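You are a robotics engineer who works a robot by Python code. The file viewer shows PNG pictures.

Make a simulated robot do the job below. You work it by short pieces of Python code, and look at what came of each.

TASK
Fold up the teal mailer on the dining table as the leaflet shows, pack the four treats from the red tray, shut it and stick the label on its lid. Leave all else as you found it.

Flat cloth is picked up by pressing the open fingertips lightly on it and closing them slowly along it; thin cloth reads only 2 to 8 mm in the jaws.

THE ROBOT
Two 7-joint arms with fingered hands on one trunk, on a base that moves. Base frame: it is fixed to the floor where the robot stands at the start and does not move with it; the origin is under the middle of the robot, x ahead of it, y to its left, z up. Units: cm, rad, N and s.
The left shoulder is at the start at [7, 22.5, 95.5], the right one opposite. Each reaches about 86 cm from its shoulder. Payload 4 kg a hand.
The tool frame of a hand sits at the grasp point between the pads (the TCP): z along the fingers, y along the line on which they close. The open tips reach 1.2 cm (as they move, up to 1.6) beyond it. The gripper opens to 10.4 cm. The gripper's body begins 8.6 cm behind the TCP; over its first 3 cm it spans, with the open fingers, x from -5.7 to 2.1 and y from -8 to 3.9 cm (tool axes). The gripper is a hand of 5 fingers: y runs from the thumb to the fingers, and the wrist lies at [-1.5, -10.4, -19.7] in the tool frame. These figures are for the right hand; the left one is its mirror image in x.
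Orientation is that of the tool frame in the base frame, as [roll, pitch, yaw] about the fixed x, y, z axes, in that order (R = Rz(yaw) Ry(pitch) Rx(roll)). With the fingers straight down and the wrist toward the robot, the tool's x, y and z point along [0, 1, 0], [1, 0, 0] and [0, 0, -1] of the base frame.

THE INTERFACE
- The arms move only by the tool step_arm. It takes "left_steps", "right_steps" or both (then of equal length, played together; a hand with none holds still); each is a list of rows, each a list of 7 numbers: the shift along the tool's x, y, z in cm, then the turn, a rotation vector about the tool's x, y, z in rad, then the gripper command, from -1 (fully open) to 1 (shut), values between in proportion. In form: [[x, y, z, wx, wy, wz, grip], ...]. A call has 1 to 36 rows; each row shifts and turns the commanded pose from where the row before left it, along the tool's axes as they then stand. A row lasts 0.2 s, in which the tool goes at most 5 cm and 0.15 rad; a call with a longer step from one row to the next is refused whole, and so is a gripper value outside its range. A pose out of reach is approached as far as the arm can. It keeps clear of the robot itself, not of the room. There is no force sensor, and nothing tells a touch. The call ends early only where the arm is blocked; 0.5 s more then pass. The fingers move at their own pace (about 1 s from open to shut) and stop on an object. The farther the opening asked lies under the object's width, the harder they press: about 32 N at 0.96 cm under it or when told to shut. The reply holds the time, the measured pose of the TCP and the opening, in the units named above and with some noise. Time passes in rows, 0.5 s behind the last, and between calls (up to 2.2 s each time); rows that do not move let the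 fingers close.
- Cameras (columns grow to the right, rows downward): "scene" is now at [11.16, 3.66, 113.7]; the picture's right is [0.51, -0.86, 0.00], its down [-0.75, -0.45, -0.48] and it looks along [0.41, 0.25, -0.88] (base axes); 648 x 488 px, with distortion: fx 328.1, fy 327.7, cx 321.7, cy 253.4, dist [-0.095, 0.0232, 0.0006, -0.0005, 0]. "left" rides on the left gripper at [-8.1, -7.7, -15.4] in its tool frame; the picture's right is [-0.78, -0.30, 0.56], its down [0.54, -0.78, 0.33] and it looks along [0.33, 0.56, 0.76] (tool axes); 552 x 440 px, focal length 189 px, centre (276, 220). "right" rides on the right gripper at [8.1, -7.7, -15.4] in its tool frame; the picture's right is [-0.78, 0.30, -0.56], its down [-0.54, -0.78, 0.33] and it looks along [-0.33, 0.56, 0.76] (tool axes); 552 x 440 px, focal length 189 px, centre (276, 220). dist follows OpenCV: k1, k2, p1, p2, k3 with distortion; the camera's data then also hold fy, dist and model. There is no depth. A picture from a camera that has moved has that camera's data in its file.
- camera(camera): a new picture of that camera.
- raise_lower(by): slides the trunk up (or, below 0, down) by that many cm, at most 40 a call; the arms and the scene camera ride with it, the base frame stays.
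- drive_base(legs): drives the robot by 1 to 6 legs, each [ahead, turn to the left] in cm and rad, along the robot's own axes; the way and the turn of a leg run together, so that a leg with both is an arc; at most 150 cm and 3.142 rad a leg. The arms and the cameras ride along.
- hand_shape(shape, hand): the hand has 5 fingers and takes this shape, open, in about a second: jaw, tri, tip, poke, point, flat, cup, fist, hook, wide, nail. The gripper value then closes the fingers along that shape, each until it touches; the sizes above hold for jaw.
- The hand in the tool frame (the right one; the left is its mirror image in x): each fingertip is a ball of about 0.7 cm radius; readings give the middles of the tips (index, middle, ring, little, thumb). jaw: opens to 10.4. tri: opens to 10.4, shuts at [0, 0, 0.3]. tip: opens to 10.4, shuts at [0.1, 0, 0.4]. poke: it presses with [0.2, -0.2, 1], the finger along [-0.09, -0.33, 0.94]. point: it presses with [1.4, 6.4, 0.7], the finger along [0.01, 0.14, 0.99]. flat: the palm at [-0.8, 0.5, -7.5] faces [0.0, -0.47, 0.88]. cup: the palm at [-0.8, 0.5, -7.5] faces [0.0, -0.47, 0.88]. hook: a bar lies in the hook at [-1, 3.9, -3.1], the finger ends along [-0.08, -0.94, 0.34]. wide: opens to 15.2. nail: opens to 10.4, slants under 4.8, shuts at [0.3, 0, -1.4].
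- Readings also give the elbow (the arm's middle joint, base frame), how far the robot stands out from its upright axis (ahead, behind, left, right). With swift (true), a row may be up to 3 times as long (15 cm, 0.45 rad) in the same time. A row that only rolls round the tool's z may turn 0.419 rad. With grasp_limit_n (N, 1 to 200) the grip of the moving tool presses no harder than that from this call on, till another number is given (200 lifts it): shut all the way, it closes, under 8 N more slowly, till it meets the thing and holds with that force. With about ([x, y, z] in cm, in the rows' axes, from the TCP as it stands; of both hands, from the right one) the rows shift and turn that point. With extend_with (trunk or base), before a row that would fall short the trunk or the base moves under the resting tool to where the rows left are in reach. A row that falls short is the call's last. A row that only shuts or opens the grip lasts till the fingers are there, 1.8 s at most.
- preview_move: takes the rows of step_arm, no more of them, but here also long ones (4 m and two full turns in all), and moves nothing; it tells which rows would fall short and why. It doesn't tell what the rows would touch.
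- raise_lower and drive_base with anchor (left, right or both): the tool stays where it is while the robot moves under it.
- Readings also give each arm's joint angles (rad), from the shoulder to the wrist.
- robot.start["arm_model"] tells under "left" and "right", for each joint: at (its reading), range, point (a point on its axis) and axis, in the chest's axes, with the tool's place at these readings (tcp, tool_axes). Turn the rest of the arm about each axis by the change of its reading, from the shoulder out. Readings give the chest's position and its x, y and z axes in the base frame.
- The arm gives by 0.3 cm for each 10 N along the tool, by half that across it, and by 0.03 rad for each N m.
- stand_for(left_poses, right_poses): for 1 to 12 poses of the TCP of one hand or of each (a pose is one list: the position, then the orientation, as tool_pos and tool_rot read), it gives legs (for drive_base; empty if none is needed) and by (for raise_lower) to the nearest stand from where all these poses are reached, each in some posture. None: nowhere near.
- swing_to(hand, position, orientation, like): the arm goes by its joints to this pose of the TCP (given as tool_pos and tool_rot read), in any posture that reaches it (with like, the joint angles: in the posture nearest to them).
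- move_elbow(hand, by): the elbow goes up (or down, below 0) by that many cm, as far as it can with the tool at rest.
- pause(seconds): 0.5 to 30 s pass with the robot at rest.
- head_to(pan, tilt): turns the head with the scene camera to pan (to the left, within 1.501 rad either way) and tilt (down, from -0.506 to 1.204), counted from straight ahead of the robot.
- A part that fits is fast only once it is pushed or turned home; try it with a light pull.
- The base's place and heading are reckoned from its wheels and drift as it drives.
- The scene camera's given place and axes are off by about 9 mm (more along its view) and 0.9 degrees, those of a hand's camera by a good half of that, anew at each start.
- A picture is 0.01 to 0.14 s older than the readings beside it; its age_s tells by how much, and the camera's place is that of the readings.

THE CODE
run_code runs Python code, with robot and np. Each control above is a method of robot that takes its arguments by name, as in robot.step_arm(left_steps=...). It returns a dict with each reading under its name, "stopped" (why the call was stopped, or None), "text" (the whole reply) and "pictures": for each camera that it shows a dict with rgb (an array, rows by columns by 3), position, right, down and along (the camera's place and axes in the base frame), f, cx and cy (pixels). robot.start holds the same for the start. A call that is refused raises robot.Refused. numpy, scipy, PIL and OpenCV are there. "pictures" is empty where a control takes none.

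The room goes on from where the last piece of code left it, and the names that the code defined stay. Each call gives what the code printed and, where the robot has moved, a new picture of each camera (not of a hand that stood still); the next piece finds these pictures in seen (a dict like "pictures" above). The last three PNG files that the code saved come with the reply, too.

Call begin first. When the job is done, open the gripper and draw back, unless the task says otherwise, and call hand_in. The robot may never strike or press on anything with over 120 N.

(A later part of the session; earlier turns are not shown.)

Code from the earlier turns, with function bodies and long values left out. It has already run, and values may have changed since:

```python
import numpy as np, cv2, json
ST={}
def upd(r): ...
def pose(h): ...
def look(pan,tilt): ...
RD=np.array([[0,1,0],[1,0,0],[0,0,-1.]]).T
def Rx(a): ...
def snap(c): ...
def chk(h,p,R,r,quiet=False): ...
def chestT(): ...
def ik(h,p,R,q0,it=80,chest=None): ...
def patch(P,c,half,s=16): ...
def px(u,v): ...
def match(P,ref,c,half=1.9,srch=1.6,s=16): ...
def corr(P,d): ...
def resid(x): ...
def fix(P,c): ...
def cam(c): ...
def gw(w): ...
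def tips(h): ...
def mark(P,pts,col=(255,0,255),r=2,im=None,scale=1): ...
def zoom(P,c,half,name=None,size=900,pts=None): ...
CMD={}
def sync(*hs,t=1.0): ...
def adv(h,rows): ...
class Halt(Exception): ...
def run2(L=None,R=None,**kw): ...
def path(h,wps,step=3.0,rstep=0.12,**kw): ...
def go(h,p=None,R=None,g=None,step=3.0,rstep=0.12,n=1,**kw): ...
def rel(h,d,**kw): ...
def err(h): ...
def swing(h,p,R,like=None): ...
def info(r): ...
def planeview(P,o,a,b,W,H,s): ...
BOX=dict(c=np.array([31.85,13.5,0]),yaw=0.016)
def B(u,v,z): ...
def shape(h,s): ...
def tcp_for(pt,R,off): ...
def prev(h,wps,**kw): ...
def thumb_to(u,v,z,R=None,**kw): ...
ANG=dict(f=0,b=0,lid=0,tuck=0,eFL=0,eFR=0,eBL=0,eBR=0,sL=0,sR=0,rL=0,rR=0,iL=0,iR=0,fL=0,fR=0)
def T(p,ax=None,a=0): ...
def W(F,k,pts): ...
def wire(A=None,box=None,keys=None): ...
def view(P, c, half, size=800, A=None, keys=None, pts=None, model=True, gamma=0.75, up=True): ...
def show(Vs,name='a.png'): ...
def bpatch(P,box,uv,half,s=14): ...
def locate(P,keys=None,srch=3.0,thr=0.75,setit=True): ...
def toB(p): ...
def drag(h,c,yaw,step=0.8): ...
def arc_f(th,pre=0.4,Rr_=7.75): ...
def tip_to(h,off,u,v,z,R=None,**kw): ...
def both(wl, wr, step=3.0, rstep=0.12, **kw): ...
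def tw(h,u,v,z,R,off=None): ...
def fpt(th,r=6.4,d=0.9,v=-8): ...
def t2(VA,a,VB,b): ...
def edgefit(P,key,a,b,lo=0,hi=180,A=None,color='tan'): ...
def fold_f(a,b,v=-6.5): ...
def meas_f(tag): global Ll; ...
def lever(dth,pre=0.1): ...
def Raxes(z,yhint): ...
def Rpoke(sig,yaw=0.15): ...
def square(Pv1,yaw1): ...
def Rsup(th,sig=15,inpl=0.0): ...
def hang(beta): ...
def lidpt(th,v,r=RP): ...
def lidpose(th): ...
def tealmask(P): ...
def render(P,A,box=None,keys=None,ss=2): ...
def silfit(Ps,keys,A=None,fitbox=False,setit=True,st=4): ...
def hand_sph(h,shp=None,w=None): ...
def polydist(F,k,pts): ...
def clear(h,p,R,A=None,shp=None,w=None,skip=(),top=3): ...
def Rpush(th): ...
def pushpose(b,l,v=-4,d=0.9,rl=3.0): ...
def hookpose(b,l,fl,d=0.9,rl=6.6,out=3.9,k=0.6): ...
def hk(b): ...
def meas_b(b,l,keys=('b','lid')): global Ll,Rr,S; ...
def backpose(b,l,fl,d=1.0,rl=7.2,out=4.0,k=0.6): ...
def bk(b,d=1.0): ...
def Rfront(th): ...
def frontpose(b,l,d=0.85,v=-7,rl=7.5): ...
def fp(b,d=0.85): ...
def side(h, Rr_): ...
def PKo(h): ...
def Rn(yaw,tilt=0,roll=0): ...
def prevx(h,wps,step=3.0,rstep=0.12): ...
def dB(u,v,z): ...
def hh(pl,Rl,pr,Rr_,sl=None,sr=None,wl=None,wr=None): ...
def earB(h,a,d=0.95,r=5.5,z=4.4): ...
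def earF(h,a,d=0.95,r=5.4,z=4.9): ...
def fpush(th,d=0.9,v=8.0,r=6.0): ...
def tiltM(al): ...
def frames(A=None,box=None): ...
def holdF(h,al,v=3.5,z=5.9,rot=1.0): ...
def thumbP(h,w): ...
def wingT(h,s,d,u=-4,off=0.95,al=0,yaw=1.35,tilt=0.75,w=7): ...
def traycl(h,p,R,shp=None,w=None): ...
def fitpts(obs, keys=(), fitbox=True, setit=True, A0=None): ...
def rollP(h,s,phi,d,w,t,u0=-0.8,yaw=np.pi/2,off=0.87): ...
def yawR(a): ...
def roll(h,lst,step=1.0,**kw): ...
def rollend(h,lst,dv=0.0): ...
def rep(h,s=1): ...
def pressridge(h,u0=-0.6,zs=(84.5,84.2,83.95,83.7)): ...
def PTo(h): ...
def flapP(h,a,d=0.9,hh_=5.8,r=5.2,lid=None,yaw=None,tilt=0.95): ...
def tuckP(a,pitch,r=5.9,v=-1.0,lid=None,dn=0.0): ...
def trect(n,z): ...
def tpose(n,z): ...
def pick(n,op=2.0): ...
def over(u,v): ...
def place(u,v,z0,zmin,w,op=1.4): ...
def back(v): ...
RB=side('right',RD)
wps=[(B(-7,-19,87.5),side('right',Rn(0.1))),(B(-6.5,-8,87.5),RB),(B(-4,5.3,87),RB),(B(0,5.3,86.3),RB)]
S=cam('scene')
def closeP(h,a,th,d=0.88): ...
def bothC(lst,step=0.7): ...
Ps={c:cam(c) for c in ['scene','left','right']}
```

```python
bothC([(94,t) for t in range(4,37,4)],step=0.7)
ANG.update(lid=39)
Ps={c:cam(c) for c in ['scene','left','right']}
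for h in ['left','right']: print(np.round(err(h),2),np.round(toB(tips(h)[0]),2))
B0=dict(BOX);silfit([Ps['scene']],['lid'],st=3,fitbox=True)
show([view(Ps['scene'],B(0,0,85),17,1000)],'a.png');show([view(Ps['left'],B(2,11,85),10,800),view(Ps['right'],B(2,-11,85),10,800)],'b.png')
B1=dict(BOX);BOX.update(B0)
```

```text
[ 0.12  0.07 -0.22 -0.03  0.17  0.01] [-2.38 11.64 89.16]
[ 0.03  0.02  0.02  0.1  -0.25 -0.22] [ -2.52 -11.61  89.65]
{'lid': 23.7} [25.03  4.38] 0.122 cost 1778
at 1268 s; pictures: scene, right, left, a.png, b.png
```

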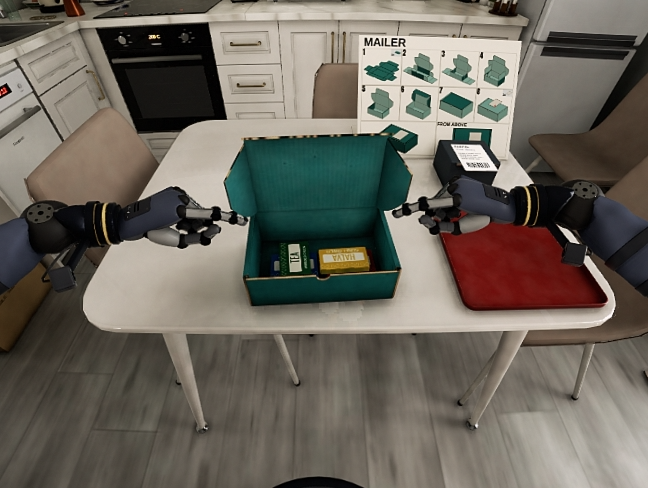

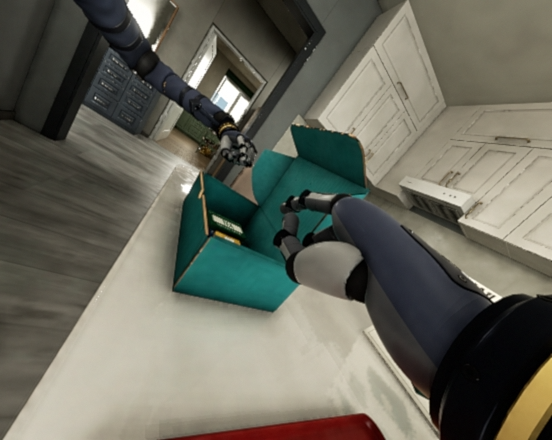

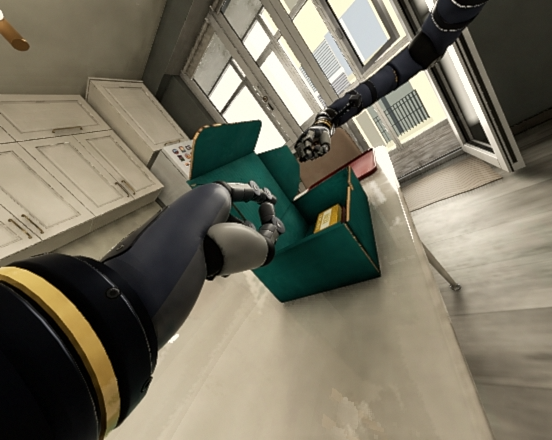

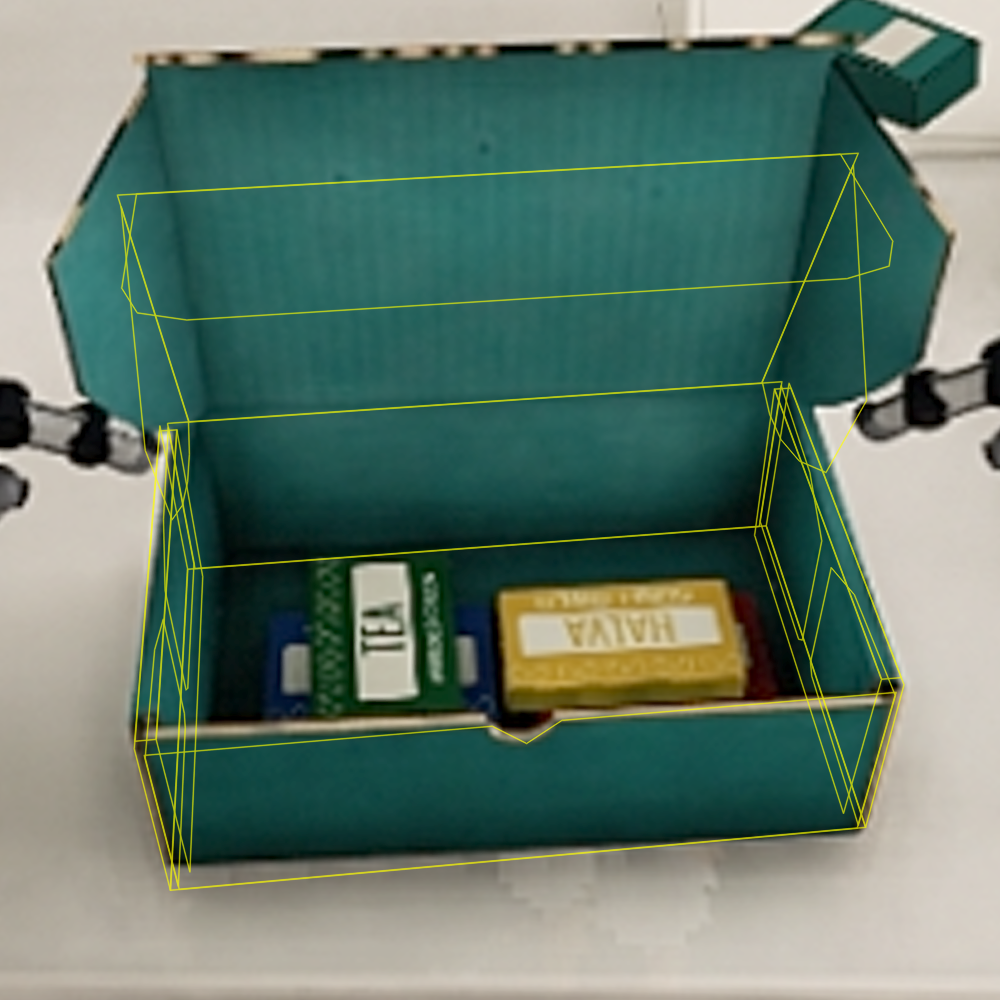

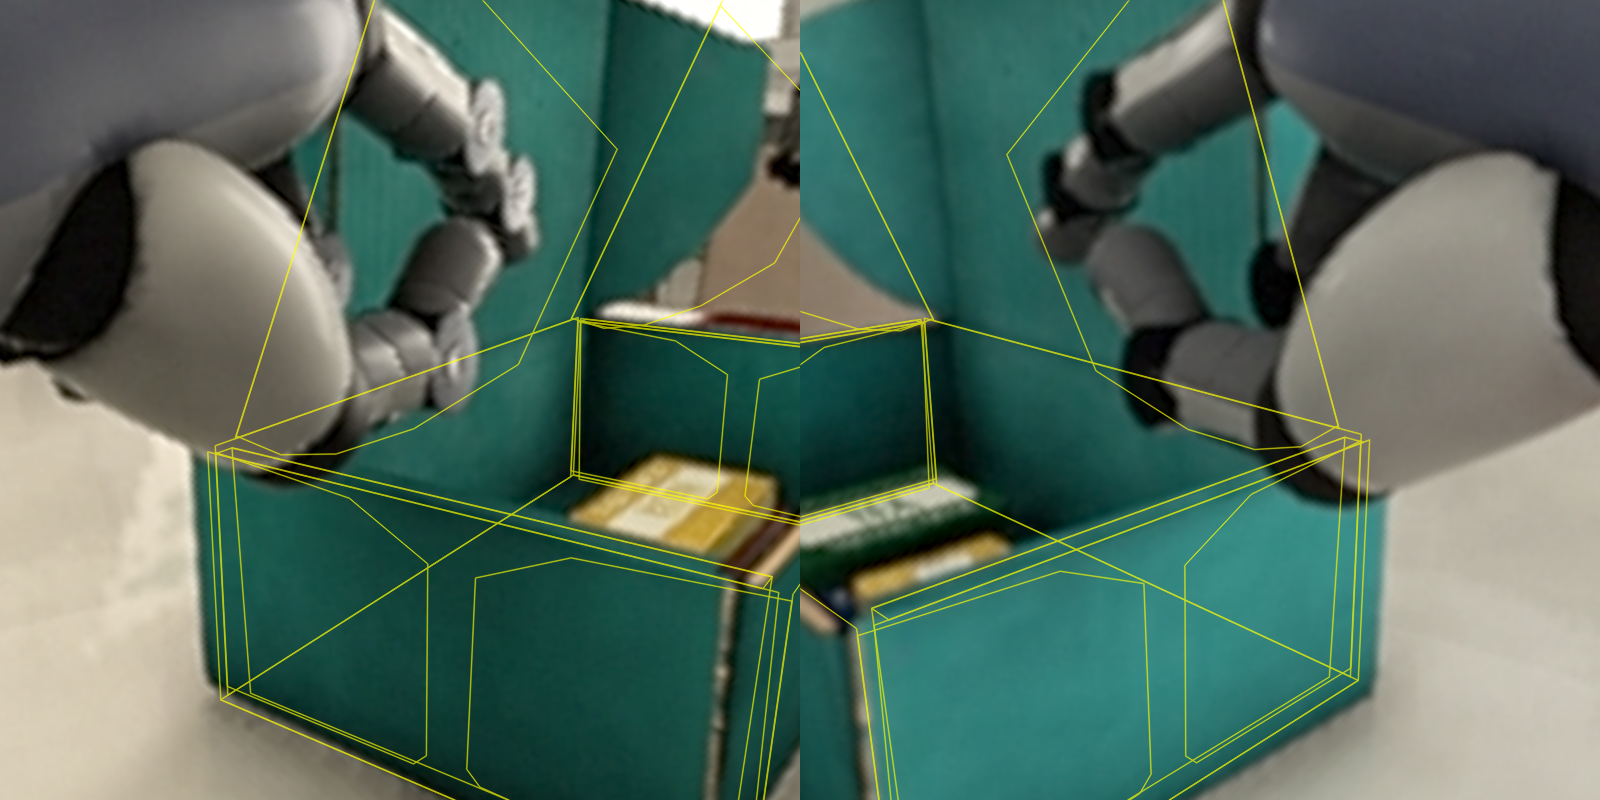

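```python
ANG.update(lid=4,fL=65,fR=65)
silfit([Ps['scene']],['lid','fL','fR','tuck'],st=3,fitbox=True)
def cornerP(h,a,th,w=5.6,ht=11.0,r=3.4,dt=0.92,di=0.9,pitch=0.0):
    n='R' if h=='right' else 'L';s=-1 if h=='right' else 1
    F=frames({'f'+n:a,'lid':th})
    pt=W(F,'f'+n,[(ht,r*s,-dt)])[0]                   # thumb centre
    L=F['lid'];loc=np.linalg.inv(L)@np.r_[pt,1]
    aa=w/2+0.7;mx=1 if h=='right' else -1
    tt=np.array([0,-aa,0.25]);ti=np.array([0.6*mx,aa,0.35]);D=np.linalg.norm(ti-tt)
    dn=loc[2]+di;dv=np.sqrt(D*D-dn*dn)
    pi_=(L@np.array([loc[0],loc[1]-s*dv,-di,1]))[:3]
    e=(pi_-pt)/D;et=(ti-tt)/D
    down=np.array([0,0,-1.])+pitch*dB(1,0,0)
    def fr(e,z):
        z=z-e*(z@e);z/=np.linalg.norm(z);return np.c_[np.cross(e,z),e,z]
    R=fr(e,down)@fr(et,np.array([0,0,1.])).T
    return pt-R@tt,R
for h in ['left','right']:
  q=[1.4,0.9,-1.2,1.5,2.0,-1.1,-0.6]
  for a,th in [(65,3),(80,3),(93,3),(93,20),(93,40),(93,60),(93,66)]:
    p,R=cornerP(h,a,th);q,e=ik(h,p,R,q)
    print(h,a,th,np.round(toB(p+R@thumbP(h,5.6)),1),np.round(R[:,1],2),np.round(q,2),round(e,3),clear(h,p,R,{'fL':a,'fR':a,'lid':th},'jaw',5.6,top=3,skip=(0,16)))
print(hh(*cornerP('left',93,3),*cornerP('right',93,3),'jaw','jaw',5.6,5.6),hh(*cornerP('left',93,60),*cornerP('right',93,60),'jaw','jaw',5.6,5.6))
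```

```text
{'lid': 4.3, 'fL': 66.5, 'fR': 66.6, 'tuck': 64.4} [25.43  4.2 ] 0.073 cost 1076
left 65 3 [ 4.4 13.3 93.8] [ 0.64 -0.77  0.04] [ 1.7   0.71 -1.36  1.59  1.66 -1.17  0.03] 0.0 [(0.1, 'fL', 17), (0.2, 'lid', 1), (0.3, 'tuck', 2)]
left 80 3 [ 3.9 12.5 93.8] [ 0.7  -0.71  0.04] [ 1.71  0.71 -1.39  1.64  1.59 -1.16  0.17] 0.0 [(0.2, 'fL', 17), (0.2, 'lid', 1), (0.3, 'tuck', 2)]
left 93 3 [ 3.7 11.8 93.8] [ 0.73 -0.68  0.05] [ 1.72  0.7  -1.4   1.66  1.55 -1.16  0.26] 0.0 [(0.2, 'lid', 1), (0.3, 'fL', 17), (0.3, 'tuck', 2)]
left 93 20 [ 0.7 11.8 92.2] [ 0.7  -0.68  0.22] [ 1.64  0.86 -1.37  1.9   1.45 -0.96  0.35] 0.0 [(0.6, 'fL', 17), (0.6, 'lid', 1), (1.0, 'tuck', 2)]
left 93 40 [-2.  11.8 89.2] [ 0.59 -0.69  0.41] [ 1.49  1.02 -1.35  2.08  1.38 -0.67  0.3 ] 0.0 [(1.0, 'fL', 17), (1.0, 'lid', 1), (2.0, 'tuck', 2)]
left 93 60 [-3.5 11.8 85.5] [ 0.44 -0.71  0.55] [ 1.33  1.11 -1.36  2.09  1.72 -0.4  -0.22] 0.0 [(0.7, 'lid', 4), (1.3, 'fL', 17), (2.8, 'tuck', 1)]
left 93 66 [-3.7 11.8 84.3] [ 0.38 -0.72  0.57] [ 1.23  1.11 -1.31  2.05  1.96 -0.4  -0.51] 0.0 [(0.6, 'lid', 4), (1.4, 'fL', 17), (2.0, 'rL', 17)]
right 65 3 [  4.4 -13.3  93.8] [0.52 0.85 0.04] [ 1.67  0.64 -1.33  1.44  1.76 -1.21 -0.21] 0.0 [(0.1, 'fR', 17), (0.2, 'lid', 1), (0.3, 'tuck', 2)]
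right 80 3 [  3.9 -12.5  93.8] [0.59 0.81 0.04] [ 1.69  0.65 -1.35  1.5   1.7  -1.18 -0.07] 0.0 [(0.2, 'fR', 17), (0.2, 'lid', 1), (0.3, 'tuck', 2)]
right 93 3 [  3.7 -11.8  93.8] [0.63 0.78 0.05] [ 1.7   0.65 -1.37  1.53  1.66 -1.16  0.01] 0.0 [(0.2, 'lid', 1), (0.3, 'fR', 17), (0.3, 'tuck', 2)]
right 93 20 [  0.7 -11.8  92.2] [0.59 0.77 0.22] [ 1.6   0.82 -1.32  1.77  1.62 -0.96  0.05] 0.0 [(0.6, 'fR', 17), (0.6, 'lid', 1), (1.0, 'tuck', 2)]
right 93 40 [ -2.  -11.8  89.2] [0.49 0.77 0.41] [ 1.42  0.98 -1.26  1.93  1.7  -0.71 -0.12] 0.0 [(1.0, 'fR', 17), (1.0, 'lid', 1), (2.0, 'tuck', 2)]
right 93 60 [ -3.5 -11.8  85.5] [0.33 0.77 0.55] [ 1.18  1.03 -1.15  1.92  2.07 -0.62 -0.65] 0.0 [(0.7, 'lid', 4), (1.3, 'fR', 17), (2.8, 'tuck', 1)]
right 93 66 [ -3.7 -11.8  84.3] [0.27 0.77 0.57] [ 1.1   1.01 -1.1   1.88  2.18 -0.66 -0.82] 0.0 [(0.6, 'lid', 4), (1.4, 'fR', 17), (2.0, 'rR', 17)]
(10.3, 2, 2) (11.1, 0, 0)
at 1268 s; pictures: none, as the robot has not moved
```

```python
both([(CMD['left'][0]+dB(-2,10,3),None)],[(CMD['right'][0]+dB(-2,-10,3),None)])
shape('left','jaw');shape('right','jaw')
g56=gw(5.6)
def bothK(lst,step=0.7,off=(0,0,0),**k):
    L=[];Rr=[]
    for a in lst:
        p,R=cornerP('left',*a,**k);L.append((p+dB(off[0],off[1],off[2]),R,g56))
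        p,R=cornerP('right',*a,**k);Rr.append((p+dB(off[0],-off[1],off[2]),R,g56))
    both(L,Rr,step=step,rstep=0.1,grasp_limit_n=30)
bothK([(66,4)],step=3,off=(-3,12,8))
bothK([(66,4)],step=3,off=(3,9,6))
for h,s in [('left',1),('right',-1)]:
    p,R=cornerP(h,66,4)
    print([clear(h,p+dB(o[0],s*o[1],o[2]),R,None,'jaw',5.6,top=1) for o in [(3,9,6),(2.4,5.5,3),(1.8,2,0)]])
bothK([(66,4)],step=2,off=(1.8,2,0))
for h in ['left','right']:
    p,R=pose(h);print(ST[h+'_gripper_width'],np.round((tips(h)-p)@R,2)[[0,1,4]].tolist())
bothK([(66,4),(73,4),(80,4),(87,5),(93,5)],step=0.6)
ANG.update(fL=92,fR=92,lid=5)
Ps={c:cam(c) for c in ['scene','left','right']}
for h in ['left','right']: print(np.round(err(h),2),ST[h+'_gripper_width'],np.round(toB(tips(h)[4]),2),np.round(toB(tips(h)[0]),2))
show([view(Ps['scene'],B(2,0,88),19,1100)],'a.png')
```

```text
[[(6.2, 'lid', 0)], [(3.1, 'fL', 0)], [(1.9, 'lid', 0)]]
[[(6.2, 'lid', 0)], [(3.1, 'fR', 0)], [(1.9, 'lid', 0)]]
5.47 [[-0.66, 3.54, 0.29], [1.06, 3.49, 0.39], [0.03, -3.59, 0.33]]
5.53 [[0.66, 3.48, 0.43], [-1.09, 3.45, 0.44], [-0.05, -3.55, 0.31]]
[ 0.01  0.06 -0.3   0.2   0.15  0.19] 5.61 [ 3.23 12.14 93.31] [ 7.64  6.26 93.78]
[ 0.09 -0.19 -0.    0.   -0.06 -0.09] 5.8 [  3.27 -12.27  93.61] [ 7.66 -6.44 93.95]
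at 1279 s; pictures: scene, right, left, a.png
```

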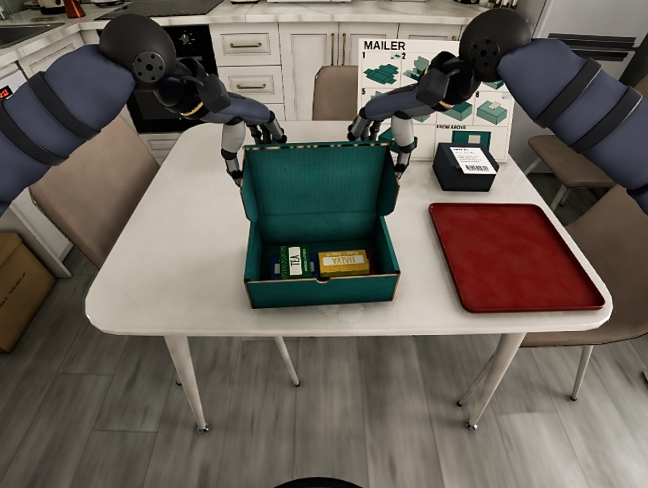

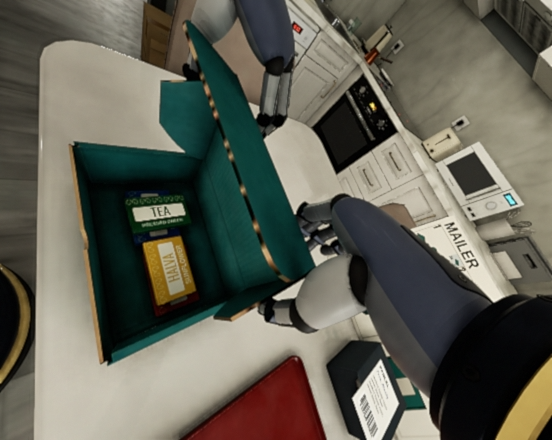

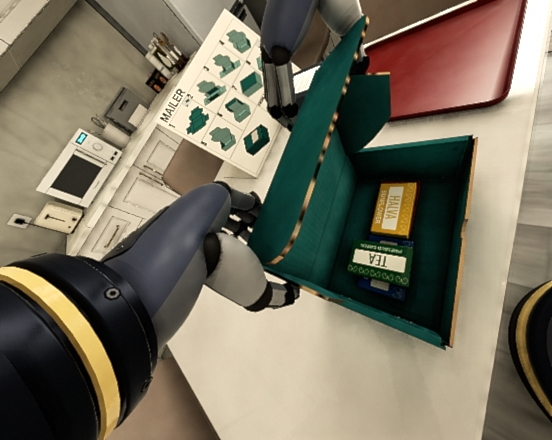

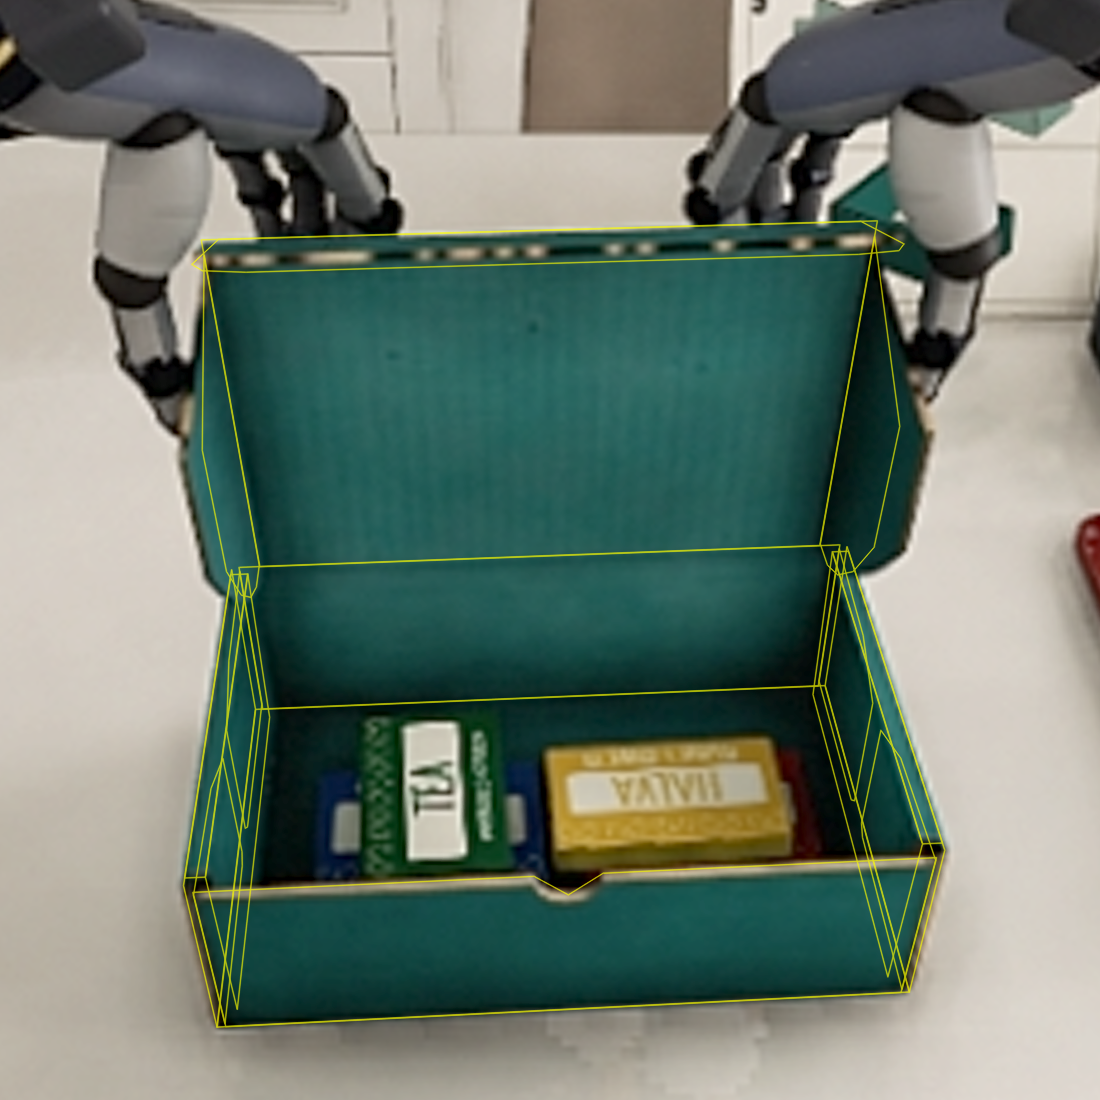

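```python
bothK([(99,5),(104,5)],step=0.4)
Ps={c:cam(c) for c in ['scene','left','right']}
for h in ['left','right']: print(np.round(err(h),2),ST[h+'_gripper_width'],np.round(toB(tips(h)[4]),2),np.round(toB(tips(h)[0]),2))
for c in Ps: print(c,edgefit(Ps[c],'fL',(7,6.8),(11.7,6.8),70,115),edgefit(Ps[c],'fR',(7,-6.8),(11.7,-6.8),70,115),edgefit(Ps[c],'fL',(12.1,6.3),(13.3,3),70,115),edgefit(Ps[c],'fR',(12.1,-6.3),(13.3,-3),70,115))
ANG.update(fL=94,fR=94)
show([view(Ps['scene'],B(2,0,88),15,1000)],'a.png');show([view(Ps['left'],B(3,11,88),7,800,gamma=0.6),view(Ps['right'],B(3,-11,88),7,800,gamma=0.6)],'b.png')
```

```text
[ 0.08  0.13 -0.27 -0.01  0.26 -0.17] 5.61 [ 3.25 11.56 93.33] [ 7.7   5.71 93.82]
[-0.09 -0.16 -0.14 -0.05  0.05  0.32] 5.61 [  3.1  -11.37  93.41] [ 7.46 -5.77 93.81]
scene (np.float64(96.0), 0.075) (np.float64(96.0), 0.134) (np.float64(94.5), 0.09) (np.float64(95.5), 0.106)
left (np.float64(96.5), 0.172) (np.float64(74.0), 0.366) (np.float64(96.5), 0.13) (np.float64(90.5), 0.254)
right (np.float64(73.5), 0.037) (np.float64(94.5), 0.195) (np.float64(91.5), 0.046) (np.float64(95.0), 0.118)
at 1280 s; pictures: scene, right, left, a.png, b.png
```

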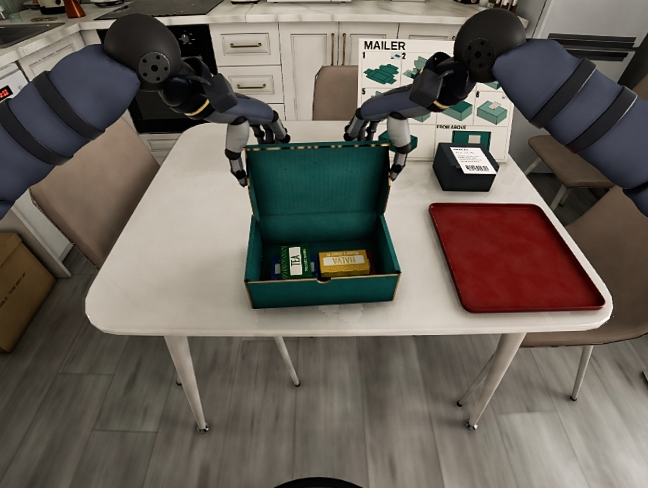

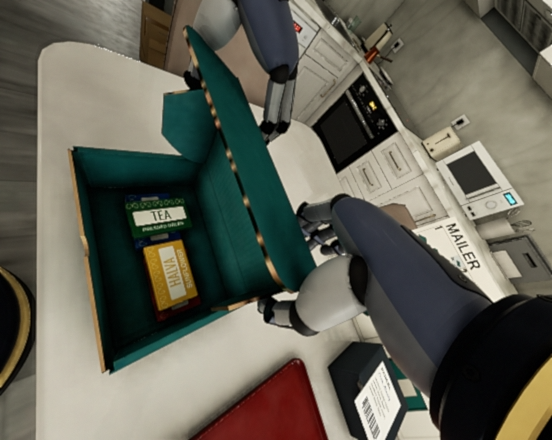

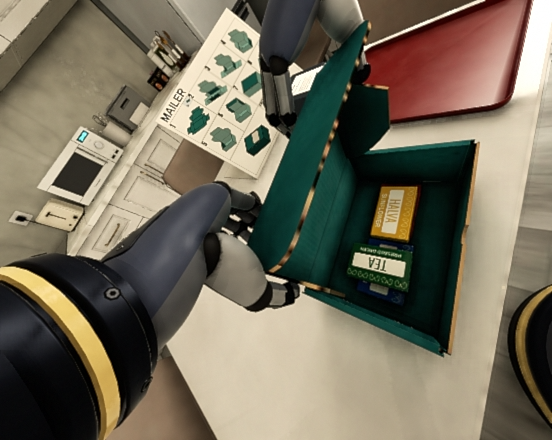

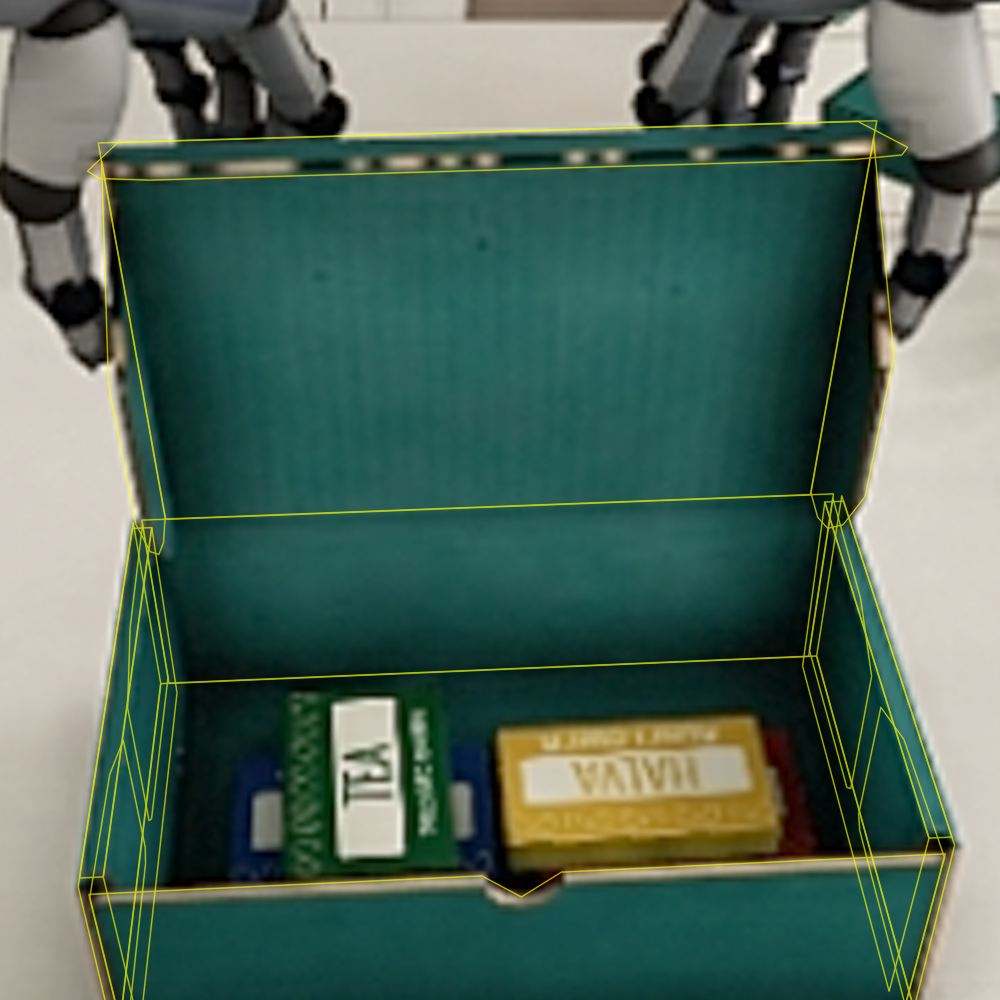

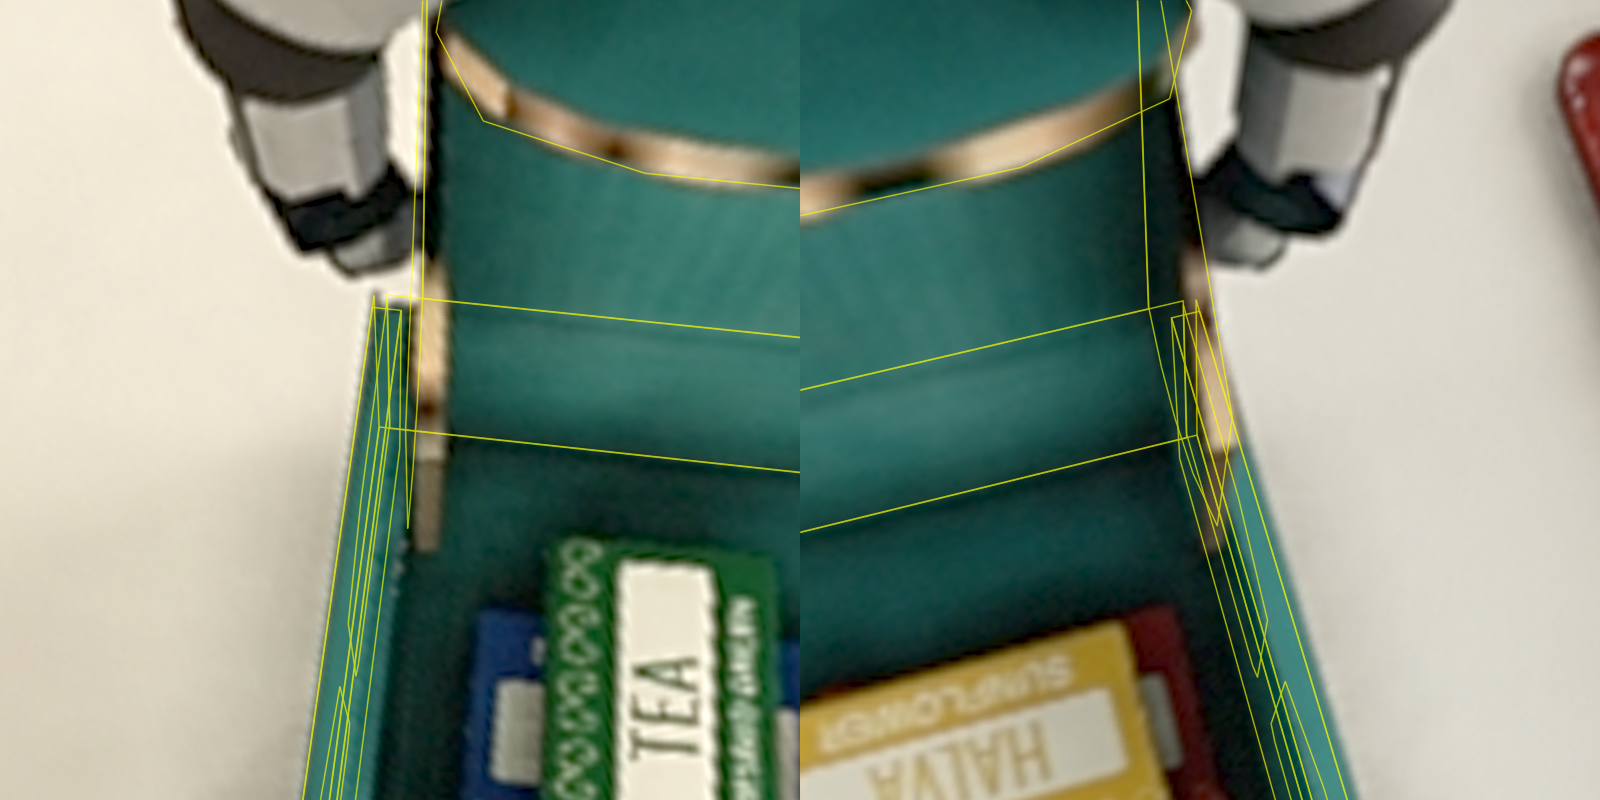

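```python
def repK():
    print([ (np.round(err(h)[:3],2).tolist(),ST[h+'_gripper_width'],np.round(toB(tips(h)[4]),2).tolist()) for h in ['left','right']])
for t in [12,18,24,30]:
    bothK([(103,t-3),(103,t)],step=0.5);print(t,end=' ');repK()
    if max(np.linalg.norm(err(h)[:3]) for h in ['left','right'])>0.8: break
ANG.update(lid=t-2,fL=94,fR=94)
Ps={c:cam(c) for c in ['scene','left','right']}
B0=dict(BOX);silfit([Ps['scene']],['lid','tuck'],st=3,fitbox=True)
show([view(Ps['scene'],B(0,0,86),17,1000)],'a.png');show([view(Ps['left'],B(3,9,85),10,800,gamma=0.6),view(Ps['right'],B(3,-9,85),10,800,gamma=0.6)],'b.png')
B1=dict(BOX);BOX.update(B0)
```

```text
12 [([0.06, 0.05, -0.12], 5.49, [2.0, 11.24, 92.86]), ([0.05, -0.07, -0.06], 5.56, [1.99, -11.27, 92.95])]
18 [([0.03, 0.1, -0.22], 5.72, [0.84, 11.34, 92.0]), ([-0.0, -0.11, 0.08], 5.64, [0.86, -11.35, 92.35])]
24 [([0.11, -0.05, -0.2], 5.56, [-0.03, 11.18, 91.27]), ([0.11, 0.02, -0.04], 5.65, [0.07, -11.26, 91.52])]
30 [([-0.04, 0.15, -0.26], 5.65, [-1.0, 11.38, 90.34]), ([0.12, -0.08, 0.07], 5.64, [-0.81, -11.36, 90.81])]
{'lid': 25.4, 'tuck': 65.1} [24.93  4.12] 0.077 cost 596
at 1285 s; pictures: scene, right, left, a.png, b.png
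```

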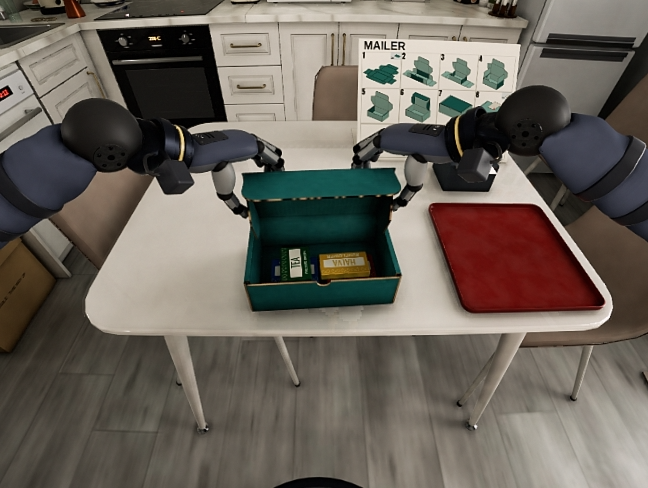

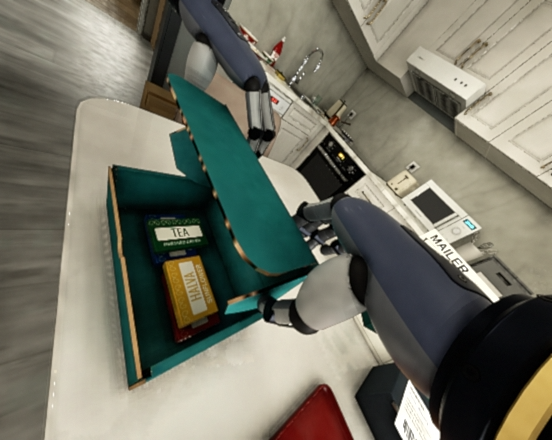

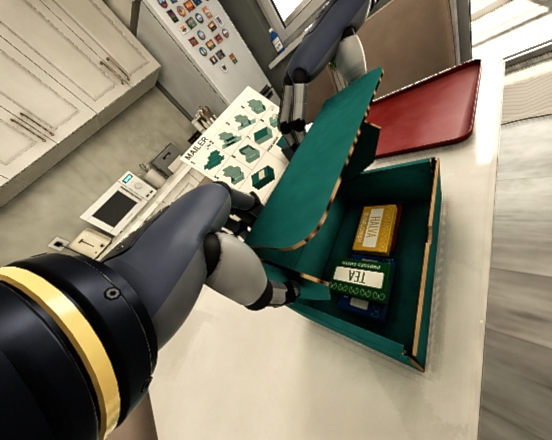

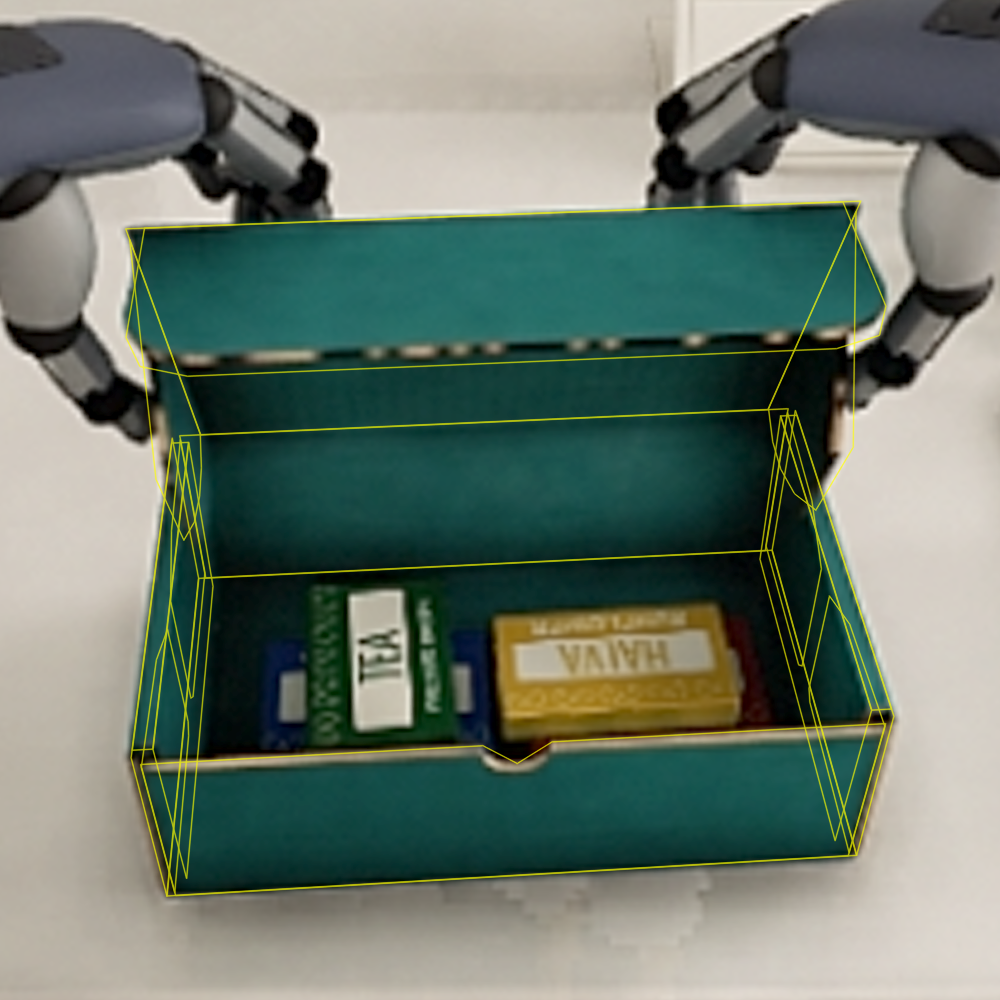

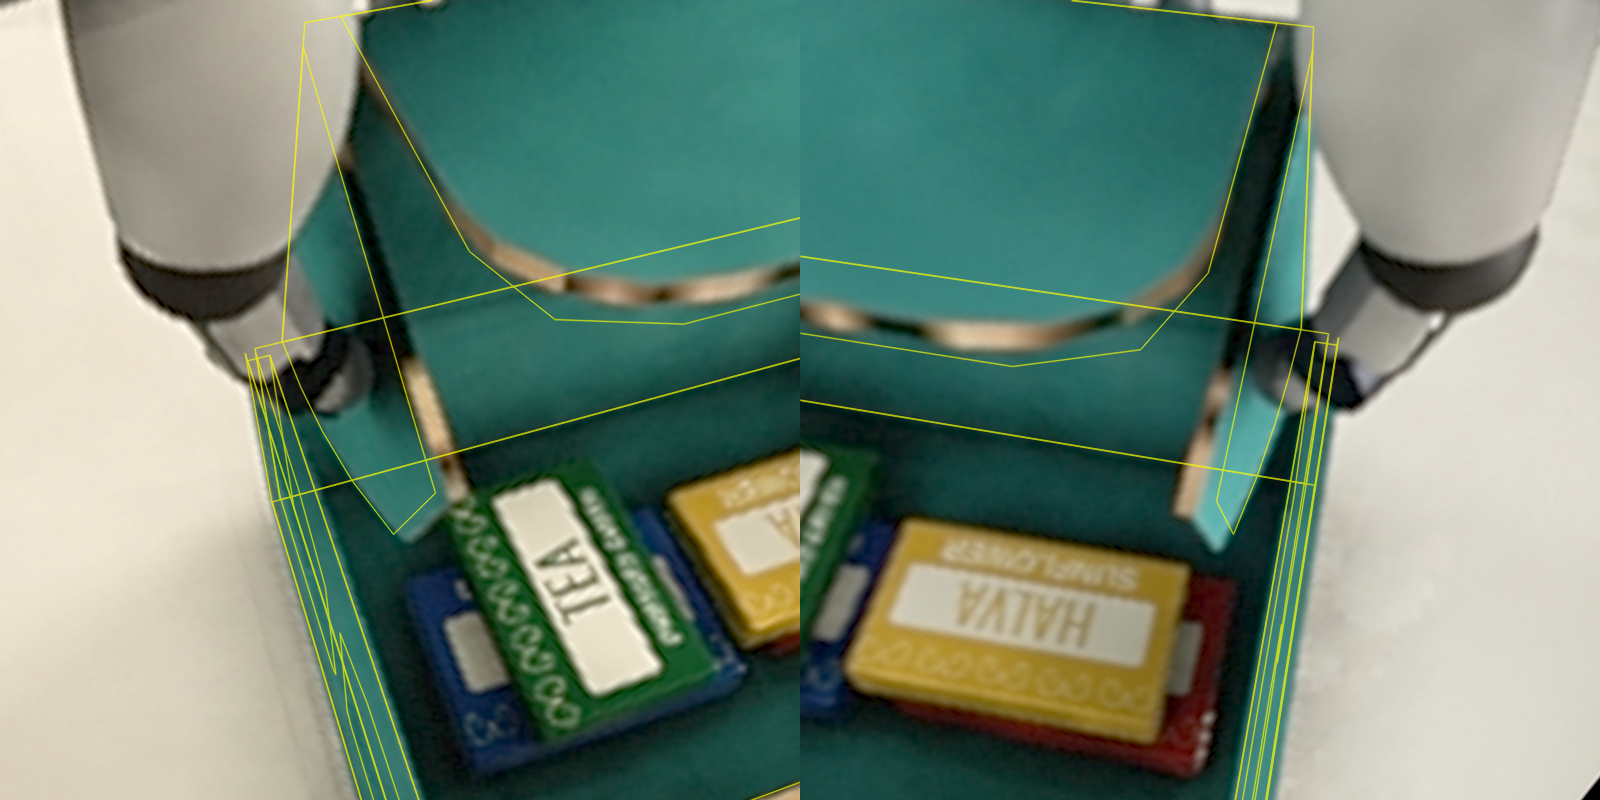

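```python
BOX.update(B1)
for t in [35,42,49,56,63]:
    bothK([(100,t-3.5),(100,t)],step=0.5);print(t,end=' ');repK()
    if max(np.linalg.norm(err(h)[:3]) for h in ['left','right'])>0.8: break
ANG.update(lid=t-2,fL=93,fR=93,tuck=62)
Ps={c:cam(c) for c in ['scene','left','right']}
silfit([Ps['scene']],['lid'],st=3,fitbox=True)
print(ST['left_joint angles'],ST['right_joint angles'])
show([view(Ps['scene'],B(0,0,84),17,1000)],'a.png');show([view(Ps['left'],B(-2,9,84),10,800,gamma=0.6),view(Ps['right'],B(-2,-9,84),10,800,gamma=0.6)],'b.png')
```

```text
35 [([0.17, 0.08, -0.13], 5.59, [-1.44, 11.47, 89.7]), ([0.01, -0.0, 0.04], 5.66, [-1.52, -11.46, 89.97])]
42 [([0.07, 0.11, -0.08], 5.61, [-2.31, 11.61, 88.58]), ([0.05, 0.07, 0.16], 5.58, [-2.26, -11.39, 88.92])]
49 [([0.03, -0.01, -0.02], 5.55, [-2.88, 11.35, 87.5]), ([0.03, -0.1, 0.04], 5.66, [-2.93, -11.55, 87.54])]
56 [([0.02, -0.1, -0.2], 5.57, [-3.45, 11.37, 86.01]), ([0.13, -0.02, 0.07], 5.61, [-3.27, -11.31, 86.28])]
63 [([0.16, -0.08, 0.1], 5.7, [-3.6, 11.34, 84.81]), ([-0.03, -0.13, -0.05], 5.57, [-3.77, -11.52, 84.81])]
{'lid': 59.6} [23.97  4.07] 0.092 cost 57
[1.016, 1.072, -1.063, 2.096, 1.644, -0.469, -0.251] [1.007, 1.0, -0.995, 1.915, 2.046, -0.66, -0.707]
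at 1292 s; pictures: scene, right, left, a.png, b.png
```

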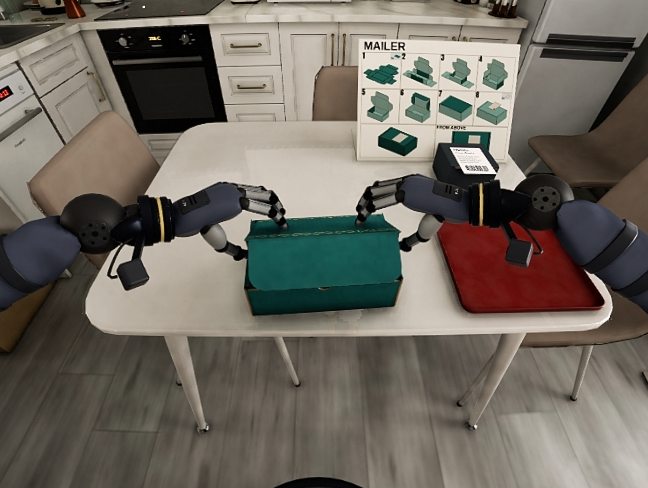

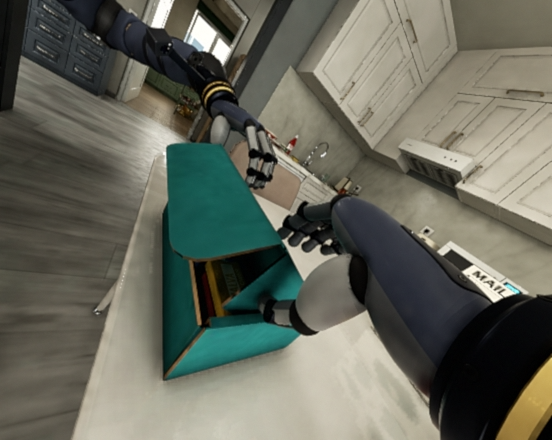

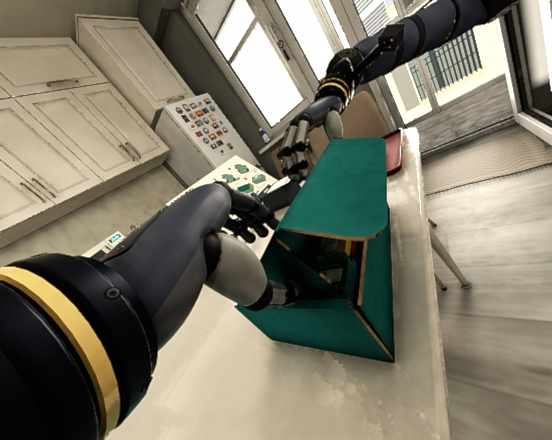

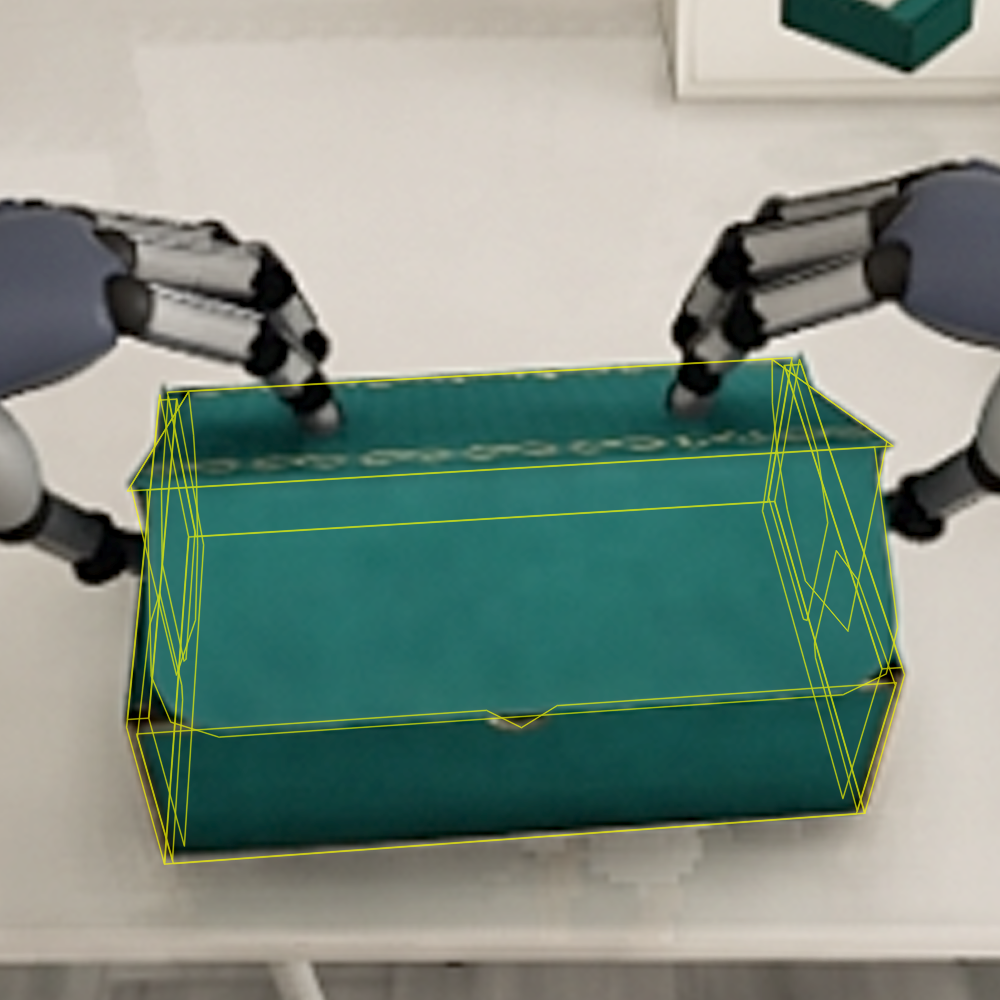

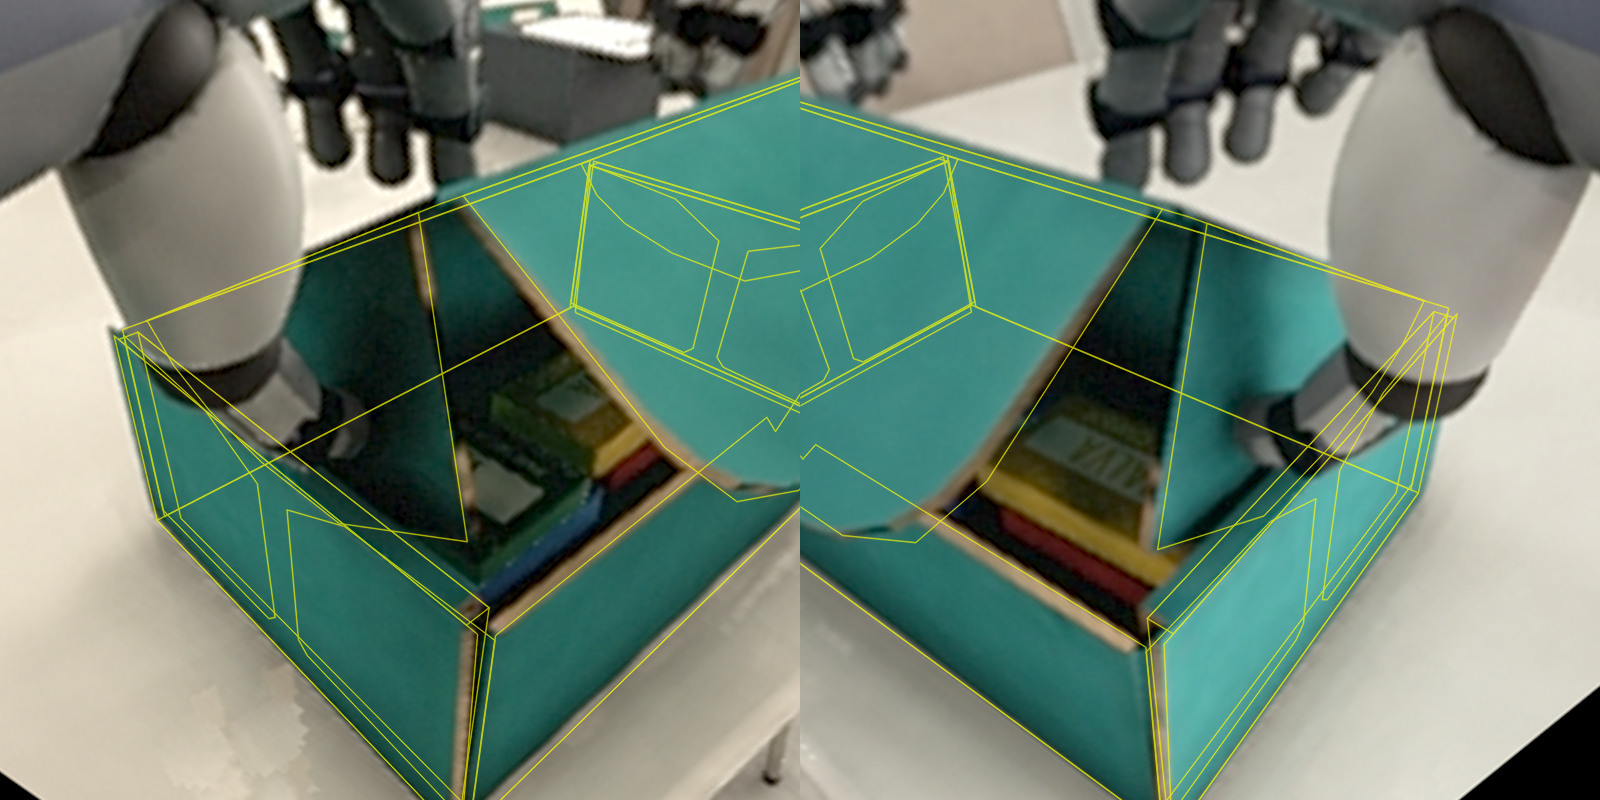

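```python
BOX.update(B1)
def bothO(a,th,dv):
    L=[];Rr=[]
    p,R=cornerP('left',a,th);L.append((p+dB(0,dv,0),R,g56))
    p,R=cornerP('right',a,th);Rr.append((p+dB(0,-dv,0),R,g56))
    both(L,Rr,step=0.4,rstep=0.1)
bothO(100,63,1.6)
bothO(100,57,1.6);bothO(100,52,1.6)
Ps={c:cam(c) for c in ['scene','left','right']}
BOX.update(c=np.array([24.2,4.07,0]),yaw=0.09);ANG.update(fL=89,fR=89,lid=55)
silfit([Ps['scene'],Ps['left'],Ps['right']],['lid','tuck'],st=3,fitbox=True)
print(np.round([(np.linalg.inv(frames()['lid'])@np.r_[tips(h)[0],1])[:3] for h in ['left','right']],2))
show([view(Ps['scene'],B(0,0,84),17,600),view(Ps['left'],B(-2,9,84),10,600,gamma=0.6),view(Ps['right'],B(-2,-9,84),10,600,gamma=0.6)],'b.png')
```

```text
{'lid': 48.2, 'tuck': 60.4} [23.86  3.96] 0.085 cost 661
[[ 9.84  7.27 -0.65]
 [10.14 -7.41 -0.89]]
at 1296 s; pictures: scene, right, left, b.png
```

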